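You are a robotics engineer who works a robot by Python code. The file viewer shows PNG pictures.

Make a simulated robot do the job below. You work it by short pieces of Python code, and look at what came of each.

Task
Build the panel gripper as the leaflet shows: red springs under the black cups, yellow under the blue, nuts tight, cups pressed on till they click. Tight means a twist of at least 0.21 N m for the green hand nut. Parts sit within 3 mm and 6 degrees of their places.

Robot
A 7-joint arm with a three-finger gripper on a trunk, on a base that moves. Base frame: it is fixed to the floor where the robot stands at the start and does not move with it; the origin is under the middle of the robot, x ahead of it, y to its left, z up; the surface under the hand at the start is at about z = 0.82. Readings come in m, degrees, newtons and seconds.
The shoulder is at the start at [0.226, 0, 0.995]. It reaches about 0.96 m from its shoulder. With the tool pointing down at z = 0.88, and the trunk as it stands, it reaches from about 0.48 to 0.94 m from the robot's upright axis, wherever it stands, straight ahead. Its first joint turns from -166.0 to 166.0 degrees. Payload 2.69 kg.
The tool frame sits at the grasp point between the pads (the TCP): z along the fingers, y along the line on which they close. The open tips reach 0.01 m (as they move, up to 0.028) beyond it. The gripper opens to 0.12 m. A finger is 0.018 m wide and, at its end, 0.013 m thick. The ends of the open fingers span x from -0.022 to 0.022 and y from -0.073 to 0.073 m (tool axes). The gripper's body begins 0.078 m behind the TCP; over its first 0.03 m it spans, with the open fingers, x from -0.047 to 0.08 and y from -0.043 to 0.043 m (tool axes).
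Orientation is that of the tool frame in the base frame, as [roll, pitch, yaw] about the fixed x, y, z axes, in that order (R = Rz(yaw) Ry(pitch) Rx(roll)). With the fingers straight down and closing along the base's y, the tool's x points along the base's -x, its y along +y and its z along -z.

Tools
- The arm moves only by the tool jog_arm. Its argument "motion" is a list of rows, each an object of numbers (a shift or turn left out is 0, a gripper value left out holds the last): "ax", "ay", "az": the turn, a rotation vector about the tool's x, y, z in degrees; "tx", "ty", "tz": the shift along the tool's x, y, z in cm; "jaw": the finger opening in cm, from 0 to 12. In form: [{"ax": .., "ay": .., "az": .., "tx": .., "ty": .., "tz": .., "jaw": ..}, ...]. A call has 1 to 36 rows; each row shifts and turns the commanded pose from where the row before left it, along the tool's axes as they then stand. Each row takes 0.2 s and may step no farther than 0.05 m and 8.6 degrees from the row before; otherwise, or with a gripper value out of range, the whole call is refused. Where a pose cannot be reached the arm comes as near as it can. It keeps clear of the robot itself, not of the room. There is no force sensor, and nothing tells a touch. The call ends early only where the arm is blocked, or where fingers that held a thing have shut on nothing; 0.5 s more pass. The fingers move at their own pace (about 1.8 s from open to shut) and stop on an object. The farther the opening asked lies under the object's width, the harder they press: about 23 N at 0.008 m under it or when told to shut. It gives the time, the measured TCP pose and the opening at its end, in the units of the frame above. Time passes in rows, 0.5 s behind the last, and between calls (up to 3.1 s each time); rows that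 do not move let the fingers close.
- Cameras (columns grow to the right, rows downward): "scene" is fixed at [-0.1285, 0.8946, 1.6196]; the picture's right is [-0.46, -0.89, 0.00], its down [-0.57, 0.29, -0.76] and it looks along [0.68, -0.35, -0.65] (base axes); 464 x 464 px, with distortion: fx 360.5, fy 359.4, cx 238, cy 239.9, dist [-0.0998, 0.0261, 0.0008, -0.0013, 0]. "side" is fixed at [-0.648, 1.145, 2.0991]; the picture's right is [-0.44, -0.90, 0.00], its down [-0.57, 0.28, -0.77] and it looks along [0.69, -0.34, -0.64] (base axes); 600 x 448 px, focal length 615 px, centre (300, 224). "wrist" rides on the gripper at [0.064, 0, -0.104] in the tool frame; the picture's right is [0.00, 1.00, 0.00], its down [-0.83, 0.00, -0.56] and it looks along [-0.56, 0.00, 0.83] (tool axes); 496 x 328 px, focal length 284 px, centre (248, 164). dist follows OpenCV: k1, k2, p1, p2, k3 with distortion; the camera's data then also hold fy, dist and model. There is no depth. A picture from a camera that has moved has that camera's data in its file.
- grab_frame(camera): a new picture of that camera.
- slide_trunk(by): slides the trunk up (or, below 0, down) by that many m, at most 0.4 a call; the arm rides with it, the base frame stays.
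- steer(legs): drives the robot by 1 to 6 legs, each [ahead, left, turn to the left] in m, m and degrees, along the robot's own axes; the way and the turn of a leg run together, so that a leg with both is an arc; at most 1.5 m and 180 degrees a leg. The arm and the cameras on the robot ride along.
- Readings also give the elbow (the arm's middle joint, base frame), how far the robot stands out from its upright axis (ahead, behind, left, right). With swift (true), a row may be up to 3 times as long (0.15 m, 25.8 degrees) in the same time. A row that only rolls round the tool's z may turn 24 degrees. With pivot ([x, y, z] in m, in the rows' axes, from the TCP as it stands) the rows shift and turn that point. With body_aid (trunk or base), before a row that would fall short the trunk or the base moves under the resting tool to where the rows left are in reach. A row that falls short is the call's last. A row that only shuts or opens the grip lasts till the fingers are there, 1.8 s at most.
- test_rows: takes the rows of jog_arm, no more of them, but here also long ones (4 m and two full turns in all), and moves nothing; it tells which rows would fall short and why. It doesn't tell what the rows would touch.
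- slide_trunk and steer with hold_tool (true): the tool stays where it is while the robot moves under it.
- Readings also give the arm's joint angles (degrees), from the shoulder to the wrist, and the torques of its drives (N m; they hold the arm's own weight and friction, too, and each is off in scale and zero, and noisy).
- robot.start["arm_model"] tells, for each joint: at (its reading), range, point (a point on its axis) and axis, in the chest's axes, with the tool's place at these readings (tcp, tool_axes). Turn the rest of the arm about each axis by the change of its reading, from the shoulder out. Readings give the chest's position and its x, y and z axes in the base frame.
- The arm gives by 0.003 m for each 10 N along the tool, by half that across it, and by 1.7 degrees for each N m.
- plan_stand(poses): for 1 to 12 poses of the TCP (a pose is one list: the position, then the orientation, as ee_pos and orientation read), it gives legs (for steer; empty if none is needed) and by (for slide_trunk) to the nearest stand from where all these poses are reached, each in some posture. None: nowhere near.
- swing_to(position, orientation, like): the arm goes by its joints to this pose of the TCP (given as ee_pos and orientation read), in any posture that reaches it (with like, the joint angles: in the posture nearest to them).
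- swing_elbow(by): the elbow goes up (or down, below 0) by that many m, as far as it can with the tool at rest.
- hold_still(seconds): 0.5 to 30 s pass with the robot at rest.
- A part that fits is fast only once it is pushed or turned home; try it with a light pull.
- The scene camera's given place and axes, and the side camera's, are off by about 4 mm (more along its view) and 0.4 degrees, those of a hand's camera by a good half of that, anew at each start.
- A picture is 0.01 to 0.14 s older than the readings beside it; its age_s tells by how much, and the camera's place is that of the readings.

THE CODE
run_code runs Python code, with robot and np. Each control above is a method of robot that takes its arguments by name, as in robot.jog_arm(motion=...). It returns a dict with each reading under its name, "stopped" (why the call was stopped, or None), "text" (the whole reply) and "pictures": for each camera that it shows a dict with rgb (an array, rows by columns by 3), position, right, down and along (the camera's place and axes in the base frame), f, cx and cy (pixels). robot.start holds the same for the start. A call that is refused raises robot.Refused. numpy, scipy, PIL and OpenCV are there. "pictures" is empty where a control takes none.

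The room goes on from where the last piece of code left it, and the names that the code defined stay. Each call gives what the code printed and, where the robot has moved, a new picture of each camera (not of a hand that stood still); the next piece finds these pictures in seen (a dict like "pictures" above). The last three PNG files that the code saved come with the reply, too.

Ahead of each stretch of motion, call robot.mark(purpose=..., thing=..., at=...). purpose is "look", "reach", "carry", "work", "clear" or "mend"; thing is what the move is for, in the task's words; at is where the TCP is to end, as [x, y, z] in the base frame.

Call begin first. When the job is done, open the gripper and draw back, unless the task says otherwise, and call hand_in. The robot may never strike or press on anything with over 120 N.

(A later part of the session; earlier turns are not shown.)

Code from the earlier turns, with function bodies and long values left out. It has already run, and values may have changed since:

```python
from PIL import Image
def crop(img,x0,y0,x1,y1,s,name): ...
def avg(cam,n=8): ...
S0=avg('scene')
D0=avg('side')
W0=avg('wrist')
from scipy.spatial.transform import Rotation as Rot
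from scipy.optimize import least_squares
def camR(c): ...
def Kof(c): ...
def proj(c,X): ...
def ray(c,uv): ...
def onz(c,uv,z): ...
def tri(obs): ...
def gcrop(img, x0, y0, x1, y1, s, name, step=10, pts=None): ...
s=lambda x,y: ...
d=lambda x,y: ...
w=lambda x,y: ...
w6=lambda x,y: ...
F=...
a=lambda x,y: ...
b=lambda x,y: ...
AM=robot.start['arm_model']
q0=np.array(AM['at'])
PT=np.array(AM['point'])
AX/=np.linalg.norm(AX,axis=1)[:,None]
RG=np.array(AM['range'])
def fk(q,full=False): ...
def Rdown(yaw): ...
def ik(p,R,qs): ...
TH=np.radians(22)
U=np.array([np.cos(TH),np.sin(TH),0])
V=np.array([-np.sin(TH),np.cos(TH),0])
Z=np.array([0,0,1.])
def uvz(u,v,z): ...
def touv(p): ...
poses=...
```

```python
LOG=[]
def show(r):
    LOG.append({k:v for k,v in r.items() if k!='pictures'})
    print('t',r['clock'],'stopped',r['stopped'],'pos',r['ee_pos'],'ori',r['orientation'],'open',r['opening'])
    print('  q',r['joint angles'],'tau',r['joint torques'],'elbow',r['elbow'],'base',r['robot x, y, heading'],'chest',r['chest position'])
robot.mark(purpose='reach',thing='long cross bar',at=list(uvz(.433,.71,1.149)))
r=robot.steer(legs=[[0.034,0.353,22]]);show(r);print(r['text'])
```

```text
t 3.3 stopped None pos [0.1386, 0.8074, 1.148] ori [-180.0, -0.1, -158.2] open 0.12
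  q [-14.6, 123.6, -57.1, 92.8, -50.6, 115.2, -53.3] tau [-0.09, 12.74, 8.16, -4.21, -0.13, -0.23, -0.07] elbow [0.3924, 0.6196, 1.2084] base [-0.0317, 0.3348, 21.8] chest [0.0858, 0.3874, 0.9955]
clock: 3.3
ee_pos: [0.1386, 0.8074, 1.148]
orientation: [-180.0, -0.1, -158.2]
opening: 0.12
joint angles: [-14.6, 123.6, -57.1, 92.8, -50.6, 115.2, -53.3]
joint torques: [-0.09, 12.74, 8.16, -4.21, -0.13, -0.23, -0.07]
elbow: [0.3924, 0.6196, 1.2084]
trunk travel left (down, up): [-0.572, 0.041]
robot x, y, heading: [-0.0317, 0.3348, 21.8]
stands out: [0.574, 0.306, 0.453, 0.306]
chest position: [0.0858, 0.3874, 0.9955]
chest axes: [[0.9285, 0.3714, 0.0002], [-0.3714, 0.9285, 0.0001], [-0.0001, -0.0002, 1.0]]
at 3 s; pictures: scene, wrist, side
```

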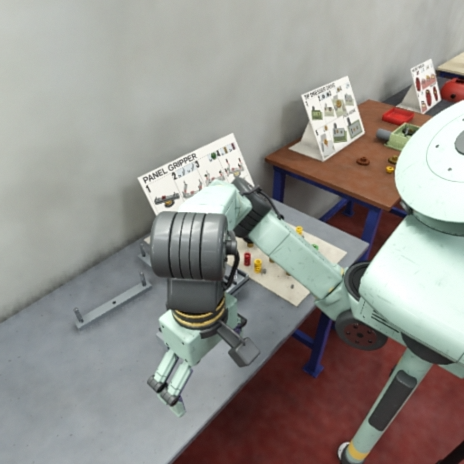

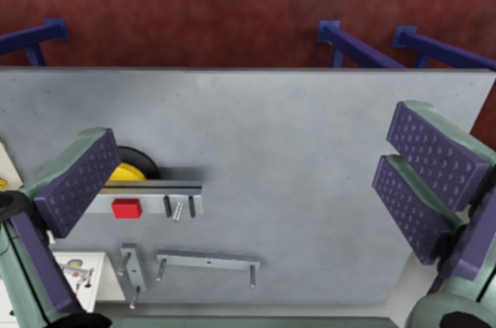

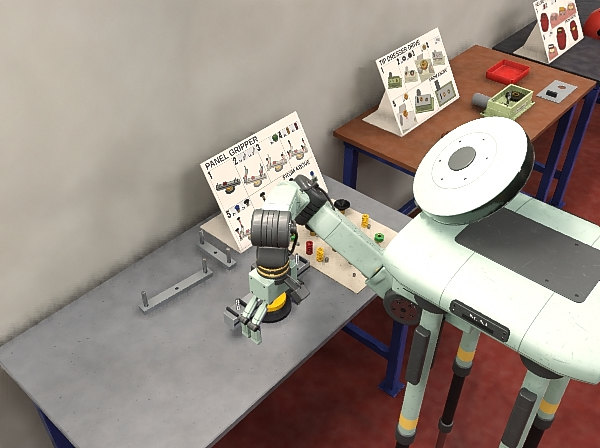

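```python
VIEW={'W0':W0}; W0['ee']=(np.array(robot.start['ee_pos']),Rot.from_euler('xyz',robot.start['orientation'],degrees=True).as_matrix()); W0['q']=robot.start['joint angles']
def pose_of(r): return np.array(r['ee_pos']),Rot.from_euler('xyz',r['orientation'],degrees=True).as_matrix()
CMD={'p':pose_of(r)[0],'R':Rdown(201.8),'yaw':201.8,'jaw':12.0}
def snap(name,n=6):
    c=avg('wrist',n); c['ee']=pose_of(LOG[-1]); c['cmd']=(CMD['p'].copy(),CMD['R'].copy()); c['q']=LOG[-1]['joint angles']; c['open']=LOG[-1]['opening']; VIEW[name]=c; return c
def plan(wps,vmax=.045,wmax=8.3,acc=.018,blend=.03):
    """wps: list of (pos,yaw,jaw[,vmax]); tool pointing down. returns list of (p,yaw,jaw)"""
    pts=[(CMD['p'],CMD['yaw'],CMD['jaw'],vmax)]
    for w_ in wps:
        pr=pts[-1]
        pts.append((pr[0] if w_[0] is None else np.array(w_[0],float),pr[1] if w_[1] is None else w_[1],pr[2] if w_[2] is None else w_[2],w_[3] if len(w_)>3 else vmax))
    k=vmax/wmax
    Q=np.array([np.r_[p[0],p[1]*k,p[2]] for p in pts]); VM=[p[3] for p in pts]
    dist=lambda a,b:max(np.linalg.norm(a[:3]-b[:3]),abs(a[3]-b[3]),1e-9)
    path=[Q[0]];vm=[VM[1]]
    for i in range(1,len(Q)):
        if i<len(Q)-1:
            l1=dist(Q[i-1],Q[i]);l2=dist(Q[i],Q[i+1]);b_=min(blend,l1*.45,l2*.45)
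            A=Q[i]+(Q[i-1]-Q[i])*b_/l1;B=Q[i]+(Q[i+1]-Q[i])*b_/l2
        else: A=Q[i]
        st=path[-1]
        for t in np.linspace(0,1,101)[1:]: path.append(st+(A-st)*t);vm.append(VM[i])
        if i<len(Q)-1:
            for t in np.linspace(0,1,41)[1:]: path.append((1-t)**2*A+2*t*(1-t)*Q[i]+t*t*B);vm.append(VM[i] if t<.5 else VM[i+1])
    path=np.array(path);ds=np.array([dist(path[i],path[i+1]) for i in range(len(path)-1)])
    v=np.array(vm,float);v[0]=v[-1]=min(acc*.4,v.min())
    for i in range(len(ds)): v[i+1]=min(v[i+1],np.sqrt(v[i]**2+2*acc*ds[i]))
    for i in range(len(ds)-1,-1,-1): v[i]=min(v[i],np.sqrt(v[i+1]**2+2*acc*ds[i]))
    T=np.r_[0,np.cumsum(ds/((v[1:]+v[:-1])/2))];n=max(1,int(np.ceil(T[-1]-1e-3)))
    out=[]
    for t in np.linspace(0,T[-1],n+1)[1:]:
        x=np.array([np.interp(t,T,path[:,j]) for j in range(5)]);out.append((x[:3],x[3]/k,x[4]))
    return out
def rows_of(seq):
    p,R=CMD['p'],CMD['R'];rows=[];jw=CMD['jaw']
    for it in seq:
        pp,yaw,jaw=it[:3];RR=Rdown(yaw) if len(it)<4 else it[3]
        t=R.T@(pp-p)*100;a_=np.degrees(Rot.from_matrix(R.T@RR).as_rotvec())
        row=dict(tx=t[0],ty=t[1],tz=t[2],ax=a_[0],ay=a_[1],az=a_[2])
        if abs(jaw-jw)>1e-6: row['jaw']=round(jaw,3);jw=jaw
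        rows.append({k:float(v) for k,v in row.items()});p,R=pp,RR
    return rows
def run(seq,quiet=False):
    for i in range(0,len(seq),36):
        sq=seq[i:i+36]; r=robot.jog_arm(motion=rows_of(sq)); it=sq[-1]
        CMD.update(p=np.array(it[0]),yaw=it[1],R=Rdown(it[1]) if len(it)<4 else it[3],jaw=it[2])
        if quiet: LOG.append({k:v for k,v in r.items() if k!='pictures'})
        else:
            show(r);p,R=pose_of(r)
            print('  rows',len(sq),'cmd uv',touv(CMD['p']),'err mm(uvz)',(touv(p-CMD['p'])*1000).round(1),'deg',np.degrees(Rot.from_matrix(R@CMD['R'].T).as_rotvec()).round(2))
        if r['stopped']: print(r['text']); raise RuntimeError('stopped')
    return r
def go(wps,**k): return run(plan(wps,**k))
def test(wps,**k):
    rows=rows_of(plan(wps,**k));print(len(rows),robot.test_rows(motion=rows[:36])['text'])
W1=snap('W1')
gcrop(W1['rgb'],70,140,280,320,5,'a.png',20)
test([(uvz(.66,.62,1.03),140,9),(uvz(.917,.61,.93),105.6,6),(uvz(.917,.61,.85),105.6,6)])
```

```text
17 every row is in reach
at 3 s; pictures: scene, wrist, side, a.png
```

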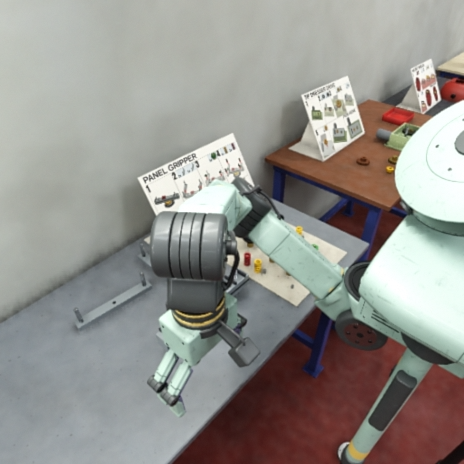

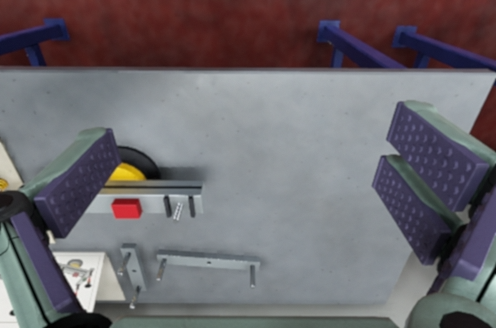

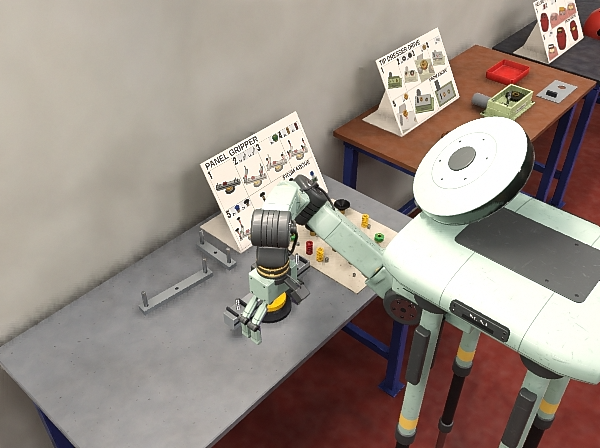

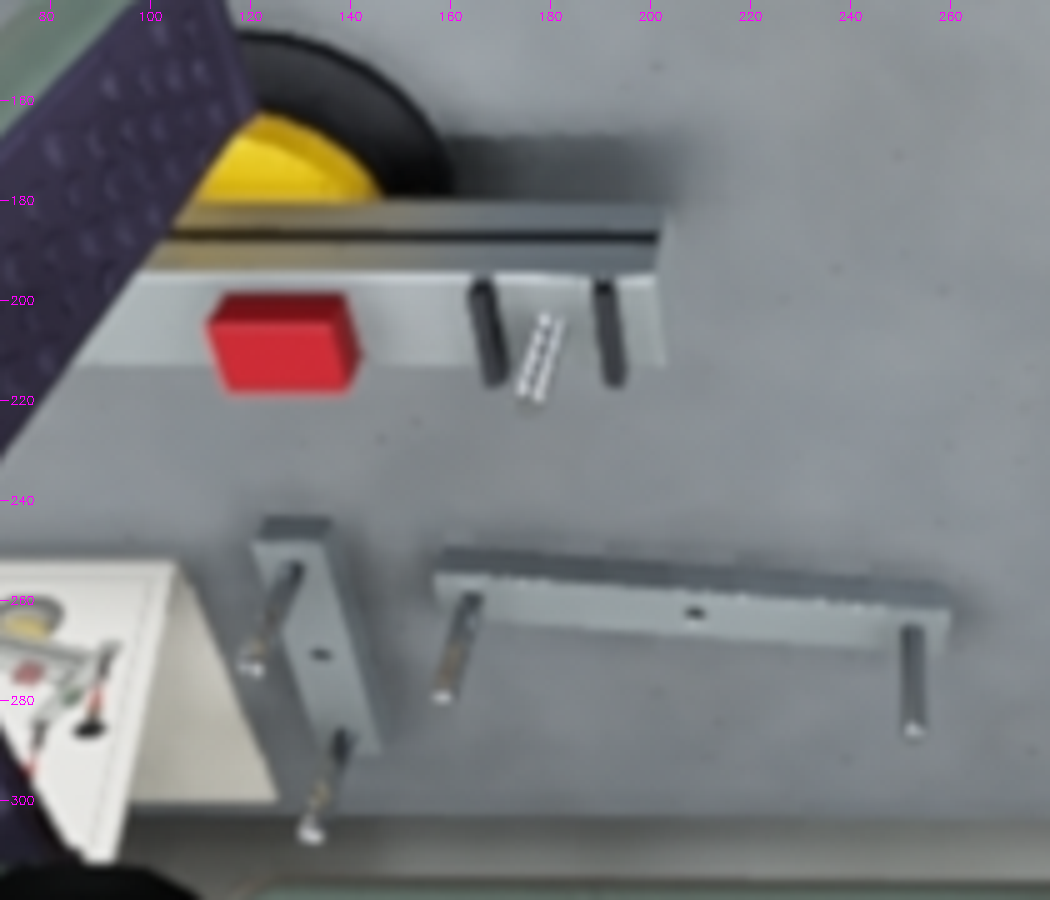

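```python
robot.mark(purpose='reach',thing='long cross bar',at=list(uvz(.917,.61,.85)))
go([(uvz(.67,.615,1.0),150,9)])
W2=snap('W2')
gcrop(W2['rgb'],0,0,496,328,3,'a.png',20)
```

```text
t 5.5 stopped None pos [0.392, 0.8223, 0.9998] ori [-179.8, 0.1, 150.1] open 0.0915
  q [14.9, 109.7, -69.4, 101.2, -65.7, 105.2, -35.1] tau [-0.37, 16.51, 10.02, -2.47, -0.13, -0.19, -0.12] elbow [0.5075, 0.4973, 1.129] base [-0.0318, 0.3351, 21.8] chest [0.0858, 0.3878, 0.9955]
  rows 9 cmd uv [0.67  0.615 1.   ] err mm(uvz) [ 1.5  0.6 -0.2] deg [-0.22  0.01  0.1 ]
at 6 s; pictures: scene, wrist, side, a.png
```

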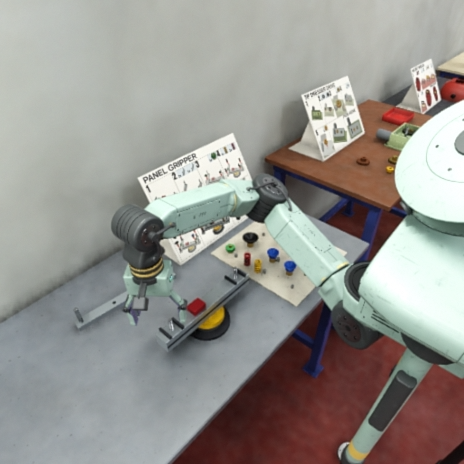

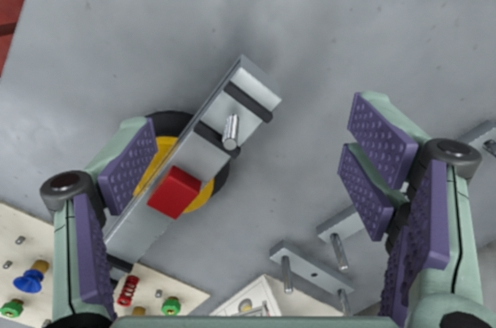

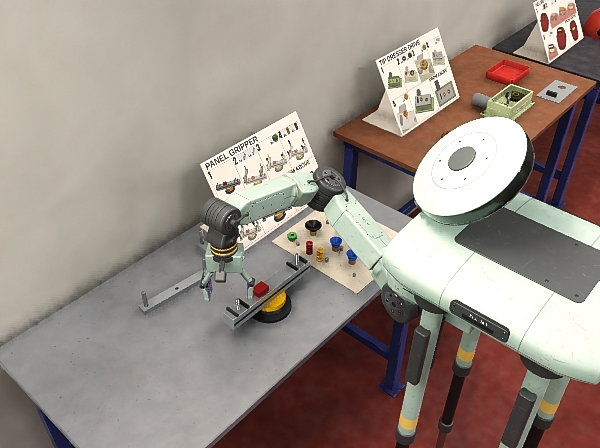

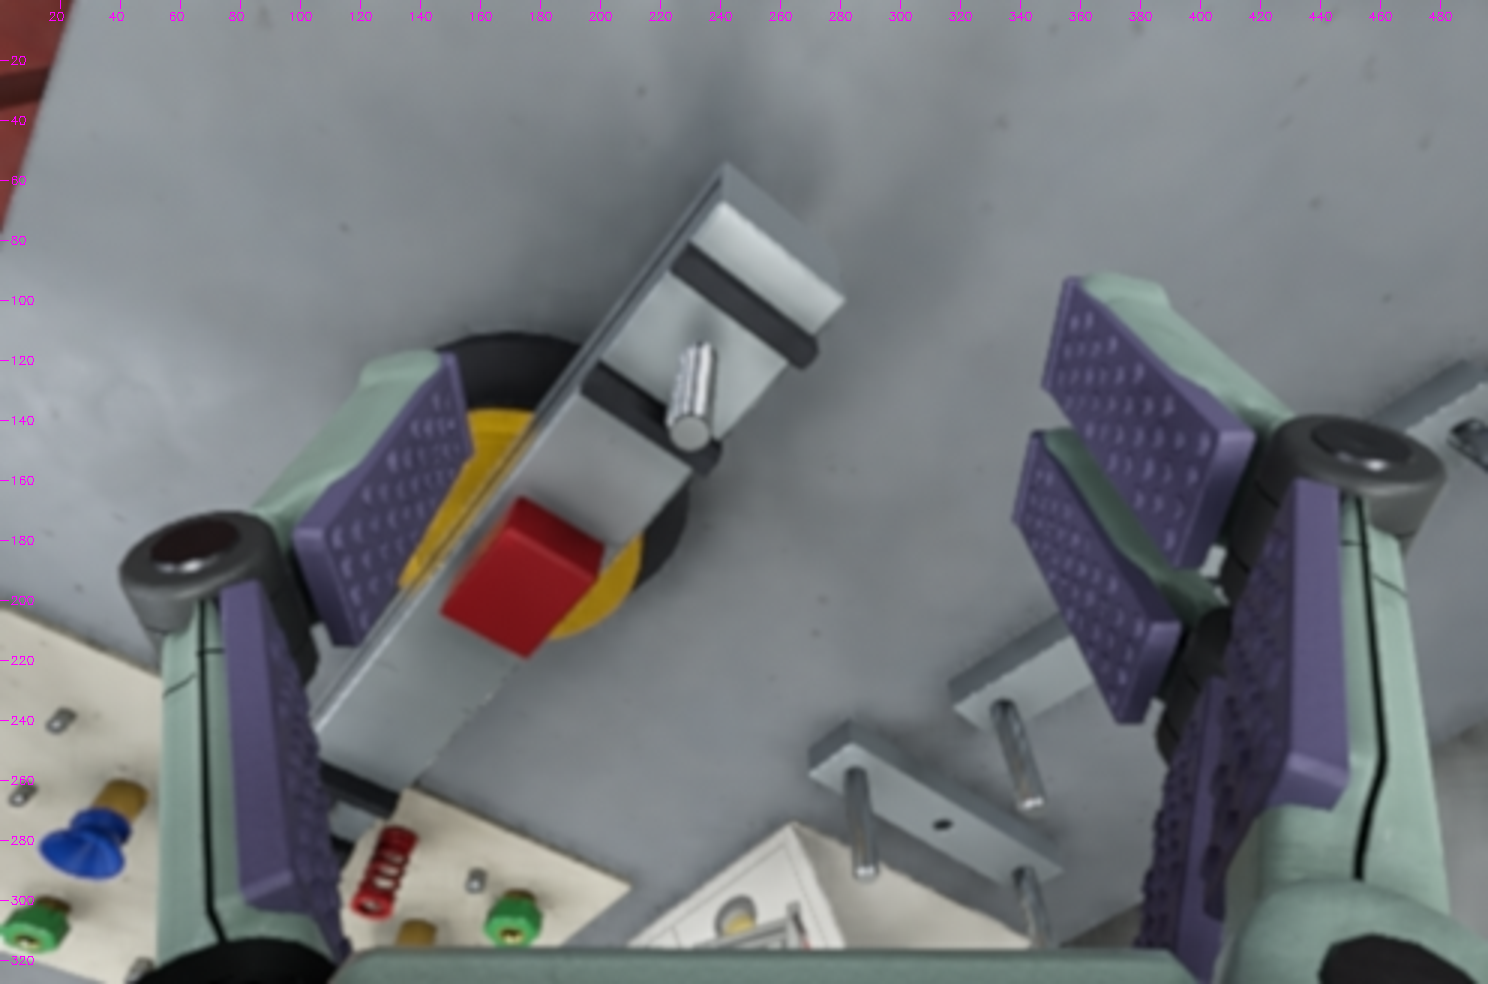

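```python
go([(uvz(.917,.61,.925),105.6,5.5)])
W3=snap('W3')
gcrop(W3['rgb'],0,0,496,328,3,'a.png',20)
for k,c in VIEW.items():
    p,R=c['ee'];print(k,R.T@(c['position']-p),np.degrees(Rot.from_matrix(R.T@camR(c)).as_rotvec()))
```

```text
t 7.6 stopped None pos [0.6216, 0.9105, 0.9239] ori [-179.9, -0.1, 105.6] open 0.055
  q [1.1, 104.6, -87.8, 52.2, -79.6, 100.6, -31.4] tau [-0.11, 25.36, 8.31, -1.03, -0.1, -0.14, -0.08] elbow [0.4941, 0.5811, 1.0879] base [-0.0318, 0.3351, 21.8] chest [0.0857, 0.3878, 0.9955]
  rows 8 cmd uv [0.917 0.61  0.925] err mm(uvz) [ 0.4  1.3 -1.1] deg [0.07 0.12 0.  ]
W0 [ 0.064  -0.0008 -0.1033] [-26.5454 -26.1855  86.8007]
W1 [ 0.0643  0.0002 -0.104 ] [-26.604  -26.4865  86.9439]
W2 [ 0.0648 -0.0017 -0.1032] [-26.5465 -26.4032  86.8345]
W3 [ 0.0629 -0.0009 -0.1038] [-26.6035 -26.4405  86.9367]
at 8 s; pictures: scene, wrist, side, a.png
```

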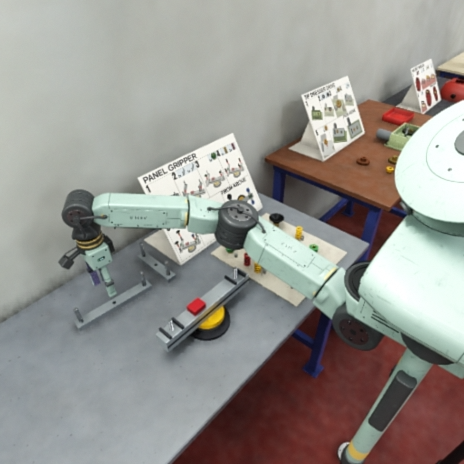

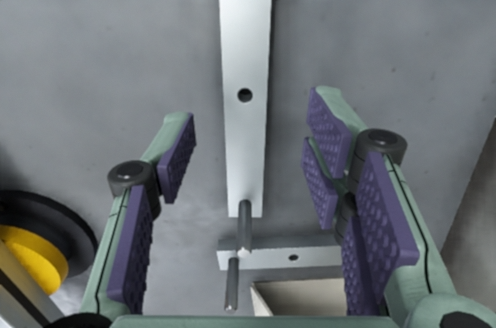

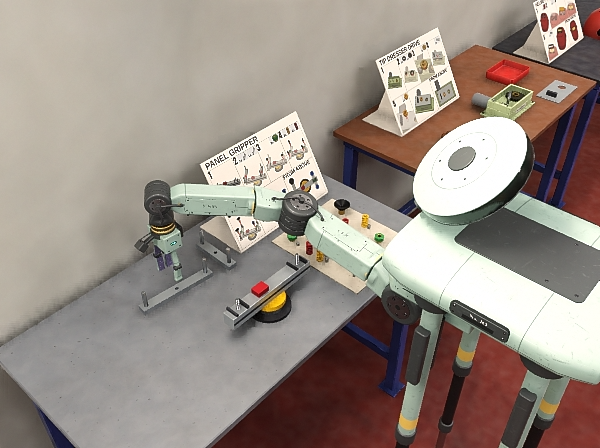

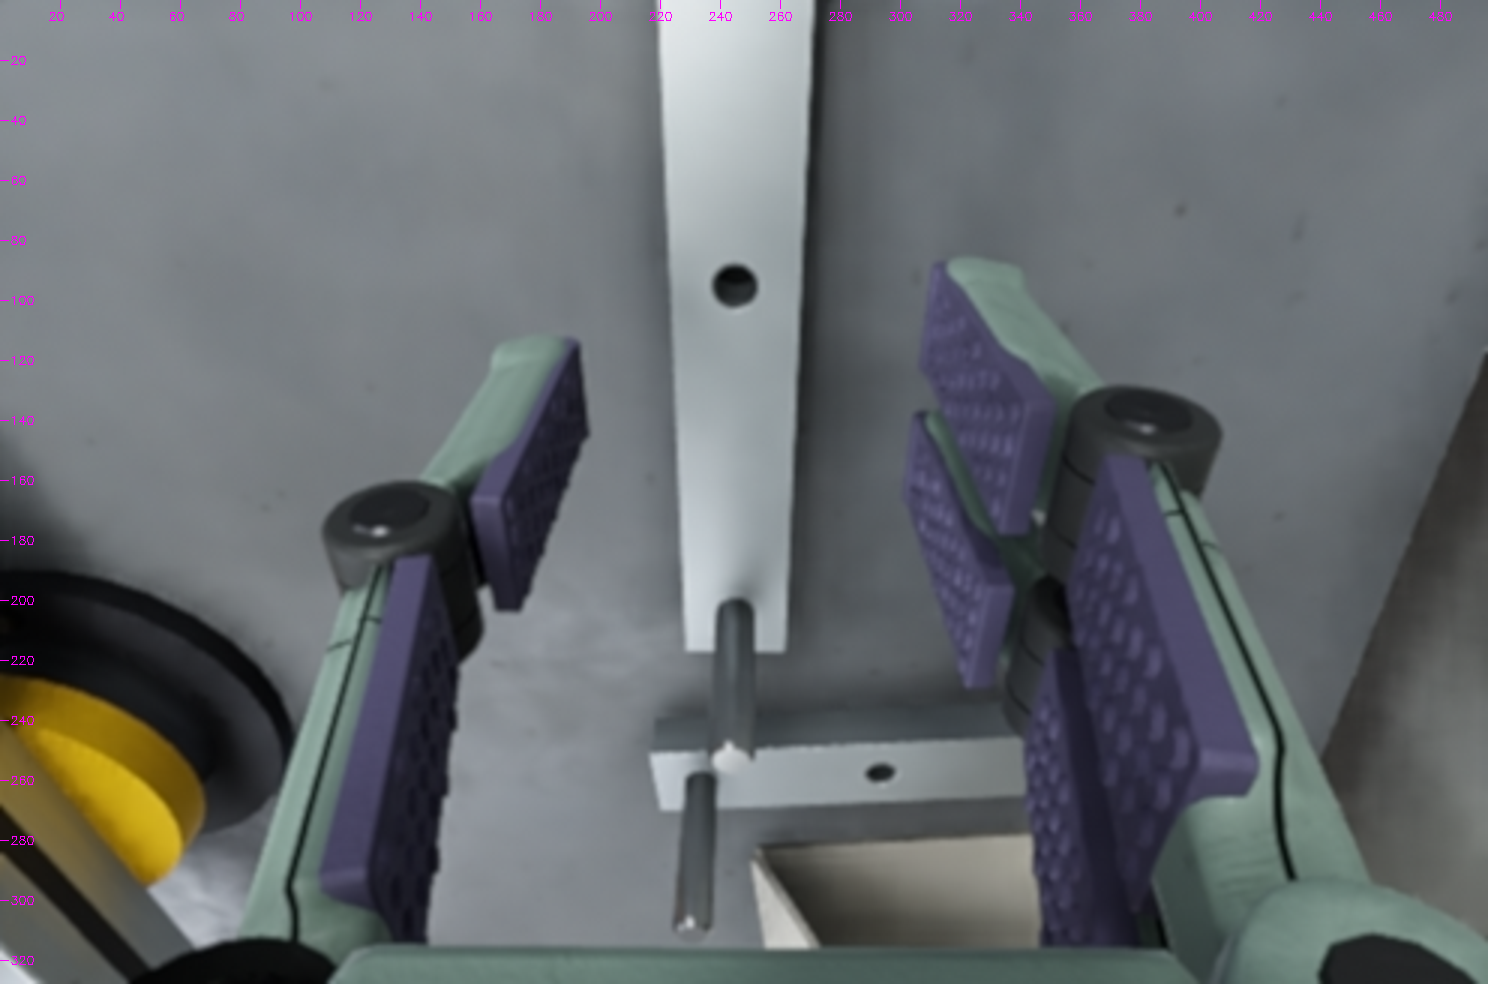

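```python
gcrop(W2['rgb'],135,45,295,225,7,'a.png')
gcrop(W2['rgb'],110,195,370,320,6,'b.png')
gcrop(W3['rgb'],205,185,345,320,8,'c.png')
for k,c in VIEW.items():
    if 'cmd' in c:
        p,R=c['cmd'];print(k,R.T@(c['position']-p),np.degrees(Rot.from_matrix(R.T@camR(c)).as_rotvec()))
```

```text
W1 [ 0.0641  0.0002 -0.1041] [-26.5263 -26.4086  86.961 ]
W2 [ 0.0645  0.0001 -0.1029] [-26.485  -26.5998  86.6629]
W3 [ 0.0641 -0.0005 -0.1028] [-26.4477 -26.4365  86.9244]
at 8 s; pictures: a.png, b.png, c.png
```

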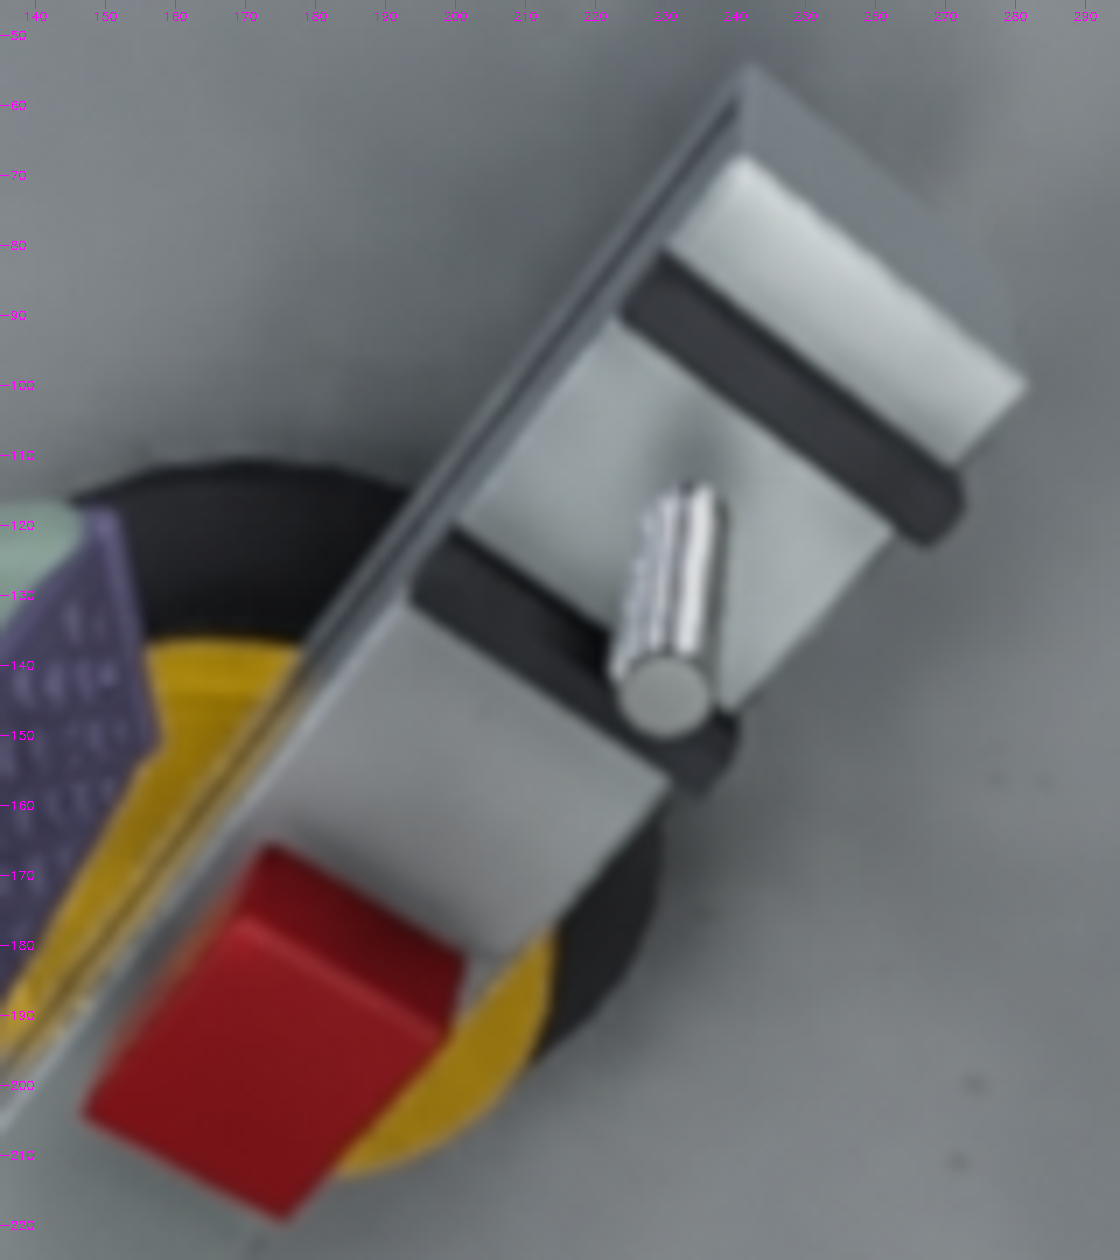

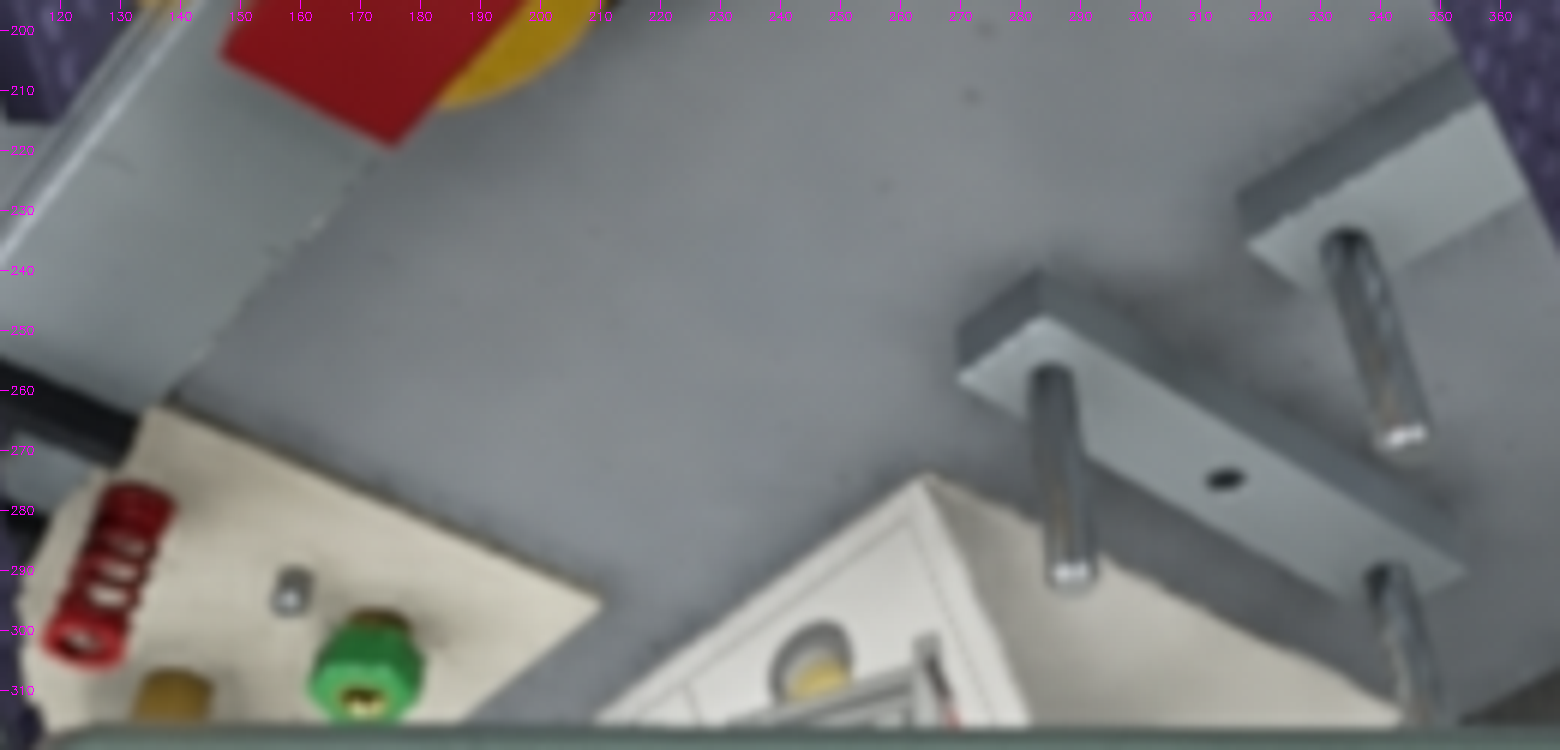

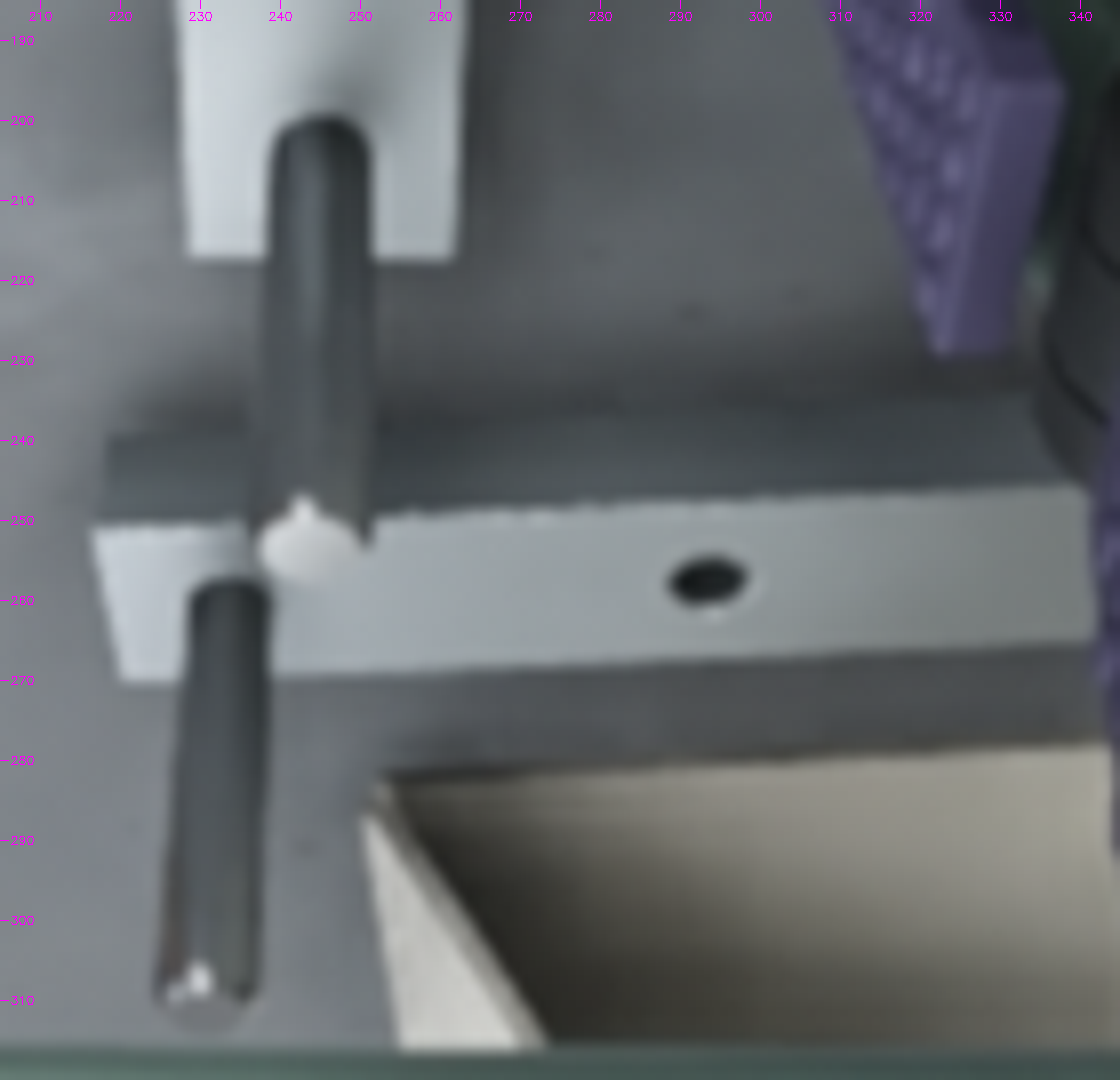

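```python
VIEW['S']=S0;VIEW['D']=D0
w1=lambda x,y:(70+x/5,140+y/5); w2a=lambda x,y:(135+x/7,45+y/7); w2b=lambda x,y:(110+x/6,195+y/6); w3=lambda x,y:(205+x/8,185+y/8); f3=lambda x,y:(x/3,y/3)
sa=lambda x,y:(65+x/10,235+y/10); sb=lambda x,y:(145+x/10,260+y/10); dc=lambda x,y:(215+x/11,245+y/11); db=lambda x,y:(130+x/6,215+y/6)
OBS={k:dict(zip(('S','D','W0'),v)) for k,v in F.items() if k!='beamc'}
OBS['m1']['W2']=w2b(604,604); OBS['nutA']['W2']=w2b(363,701); OBS['red1']['W2']=w2b(83,643)
OBS.update({
'Lhole':dict(S=sa(492,675),D=db(281,439),W1=w1(694,612),W3=f3(735,285)),
'Shole':dict(S=sa(908,298),D=db(513,225),W1=w1(321,654),W2=w2b(1225,479),W3=w3(708,580)),
'Lc2':dict(S=sa(872,503),D=db(499,343),W1=w1(433,574),W2=w2b(1246,245),W3=w3(188,257)),
'Lc1':dict(S=sa(137,933),D=db(87,583),W1=w1(951,609)),
'Sc2':dict(S=sa(1030,450),D=db(595,315),W1=w1(323,540),W2=w2b(1046,315),W3=w3(91,529)),
'Sc3':dict(S=sa(1110,395),D=db(639,282),W1=w1(250,540),W2=w2b(956,379),W3=w3(121,682)),
'Sc1':dict(S=sa(725,207),W1=w1(381,753),W2=w2b(1468,570)),
'Lp2top':dict(S=sa(767,380),D=db(447,267),W1=w1(442,696),W2=w2b(1404,440),W3=w3(310,548)),
'Sp2top':dict(S=sa(1012,273),D=db(588,205),W1=w1(251,667),W2=w2b(1072,578),W3=w3(206,1003)),
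'studL':dict(W2=w2a(665,696),W1=w1(529,398)),
'bc1':dict(S=sb(110,740),D=dc(92,745),W1=w1(665,366),W2=w2a(1029,383)),
'bc2':dict(S=sb(215,832),D=dc(204,826),W1=w1(656,273),W2=w2a(741,153)),
'r1':dict(S=sb(415,470),D=dc(395,487),W1=w1(348,393),W2=w2a(447,1038)),
'r2':dict(S=sb(497,535),D=dc(483,543),W1=w1(338,320),W2=w2a(240,918)),
'r3':dict(S=sb(608,435),D=dc(595,452),W1=w1(207,320),W2=w2a(79,1113)),
'r4':dict(S=sb(527,372),D=dc(512,393),W1=w1(227,393),W2=w2a(285,1226)),
})
CAL={'W':np.zeros(6),'S':np.zeros(6),'D':np.zeros(6)}
def corr(c,x):
    R=camR(c);c2=dict(c);c2['position']=c['position']+R@x[:3]/1000
    R2=R@Rot.from_rotvec(np.radians(x[3:])).as_matrix();c2['right'],c2['down'],c2['along']=R2.T;return c2
def C(n): return corr(VIEW[n],CAL[n[0]]+PER.get(n,0))
PER={};PTS={}
def BA(sp=.15,sr=.02,verbose=True,extra=None):
    names=list(OBS);wv=sorted({v for o in OBS.values() for v in o if v[0]=='W'})
    X0=np.array([tri([(VIEW[v],uv) for v,uv in OBS[n].items()])[0] for n in names])*1000
    by={v:[(i,OBS[n][v]) for i,n in enumerate(names) if v in OBS[n]] for v in wv+['S','D']}
    def unpack(x): return dict(W=x[:6],S=x[6:12],D=x[12:18]),{v:x[18+6*i:24+6*i] for i,v in enumerate(wv)},x[18+6*len(wv):].reshape(-1,3)/1000
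    def f(x,rep=False):
        cal,per,X=unpack(x);res=[]
        for v,l in by.items():
            c=corr(VIEW[v],cal[v[0]]+per.get(v,0));e=np.atleast_2d(proj(c,X[[i for i,_ in l]]))-np.array([u for _,u in l]);res.append(e.ravel()/.3)
            if rep: print(v,'rms',np.sqrt((e**2).mean()).round(2),[(names[i],ee.round(1)) for (i,_),ee in zip(l,e) if abs(ee).max()>.7],per.get(v,np.zeros(0)).round(2))
        res+=[cal['W']/np.r_[[2.5]*3,[.25]*3],cal['S']/np.r_[[5]*3,[.4]*3],cal['D']/np.r_[[5]*3,[.4]*3]]
        for v in wv: res.append(per[v]/np.r_[[sp]*3,[sr]*3])
        if extra: res.append(extra(cal,per,dict(zip(names,X))))
        return np.concatenate(res)
    r=least_squares(f,np.r_[np.zeros(18+6*len(wv)),X0.ravel()],loss='soft_l1',f_scale=2,diff_step=None)
    cal,per,X=unpack(r.x);CAL.update(cal);PER.update(per);PTS.update(zip(names,X))
    sd=np.sqrt(np.diag(np.linalg.inv(r.jac.T@r.jac)))
    f(r.x,True);print('cost',r.cost,'W',cal['W'],'sd',sd[:6]);print(cal['S'],cal['D'])
    if verbose:
        for n in names: print(n,touv(PTS[n]))
BA()
```

```text
W0 rms 0.13 [] [-0.01 -0.02  0.    0.01 -0.    0.  ]
W1 rms 0.34 [('r1', array([ 0.7, -0.3])), ('r2', array([-1.1,  0.3]))] [-0.02  0.04 -0.01 -0.    0.   -0.  ]
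W2 rms 0.2 [('r2', array([ 0.1, -0.8]))] [ 0.04 -0.03 -0.04 -0.    0.    0.  ]
W3 rms 0.2 [] [-0.01  0.    0.04 -0.    0.    0.  ]
S rms 0.17 [] []
D rms 0.18 [] []
cost 48.74938431566535 W [-2.0183 -1.4301 -1.7165 -0.1203  0.0843  0.0419] sd [0.9003 1.453  1.9855 0.1087 0.0889 0.0609]
[ 4.178  -2.7728  1.8996  0.24   -0.1695  0.2456] [ 5.8141  3.1202  0.9491  0.2122 -0.0361  0.1957]
m1 [0.8591 0.2718 0.8304]
m2 [0.5211 0.2727 0.8262]
m3 [ 0.5231 -0.0324  0.8217]
m4 [ 0.857  -0.0263  0.8328]
nutA [0.8152 0.2232 0.852 ]
nutB [0.6084 0.046  0.85  ]
blk1 [0.7839 0.1581 0.8673]
blk2 [0.783  0.0143 0.8671]
blu1 [0.6843 0.1682 0.8668]
blu2 [0.6103 0.1804 0.8655]
red1 [0.7354 0.2326 0.869 ]
red2 [0.7217 0.0746 0.8687]
yel1 [0.6916 0.2351 0.8704]
yel2 [0.6861 0.0174 0.8706]
Lhole [0.9125 0.6072 0.8403]
Shole [0.9424 0.4304 0.8402]
Lc2 [0.8843 0.4933 0.8396]
Lc1 [0.9087 0.7239 0.841 ]
Sc2 [0.8651 0.4475 0.8391]
Sc3 [0.864  0.4168 0.8394]
Sc1 [1.0232 0.4416 0.8393]
Lp2top [0.9004 0.5067 0.8914]
Sp2top [0.8801 0.4317 0.8919]
studL [0.6763 0.5853 0.9414]
bc1 [0.6933 0.6219 0.9094]
bc2 [0.6566 0.6212 0.9064]
r1 [0.6885 0.5247 0.9258]
r2 [0.6611 0.5238 0.9233]
r3 [0.6609 0.4849 0.9231]
r4 [0.6901 0.4844 0.9241]
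at 8 s; pictures: none, as the robot has not moved
```

```python
def multi(items,name,s=8):
    ims=[]
    for img,x0,y0,x1,y1,*pp in items:
        gcrop(img,x0,y0,x1,y1,s,'/tmp/t.bmp',10,pp[0] if pp else None);ims.append(np.array(Image.open('/tmp/t.bmp')))
    h=max(i.shape[0] for i in ims);Image.fromarray(np.hstack([np.pad(i,((0,h-i.shape[0]),(0,0),(0,0))) for i in ims])).save(name)
multi([(W3['rgb'],145,80,205,240),(W3['rgb'],295,80,365,240)],'a.png',8)
multi([(W2['rgb'],90,85,170,245),(W2['rgb'],330,85,425,245)],'b.png',8)
multi([(W1['rgb'],25,95,130,270),(W1['rgb'],365,95,496,270)],'c.png',6)
g=W1['rgb'].astype(float)[...,1];ys=[]
for x in range(5,490,20):
    pr=g[60:80,x:x+10].mean(1);dd=np.diff(pr).clip(0)**2;ys.append((x+5,61+(dd*np.arange(19)).sum()/dd.sum()))
ys=np.array(ys);print((ys[:,1]-np.polyval(np.polyfit(ys[:,0],ys[:,1],1),ys[:,0])).round(2))
```

```text
[-0.31  0.18  0.02 -0.18 -0.58 -1.17 -0.23  0.41  0.26  0.89  1.06  0.9   0.32 -0.06 -0.   -0.25 -0.15 -0.27 -0.34  0.5  -0.64 -0.51 -0.27 -0.28  0.68]
at 8 s; pictures: a.png, b.png, c.png
```

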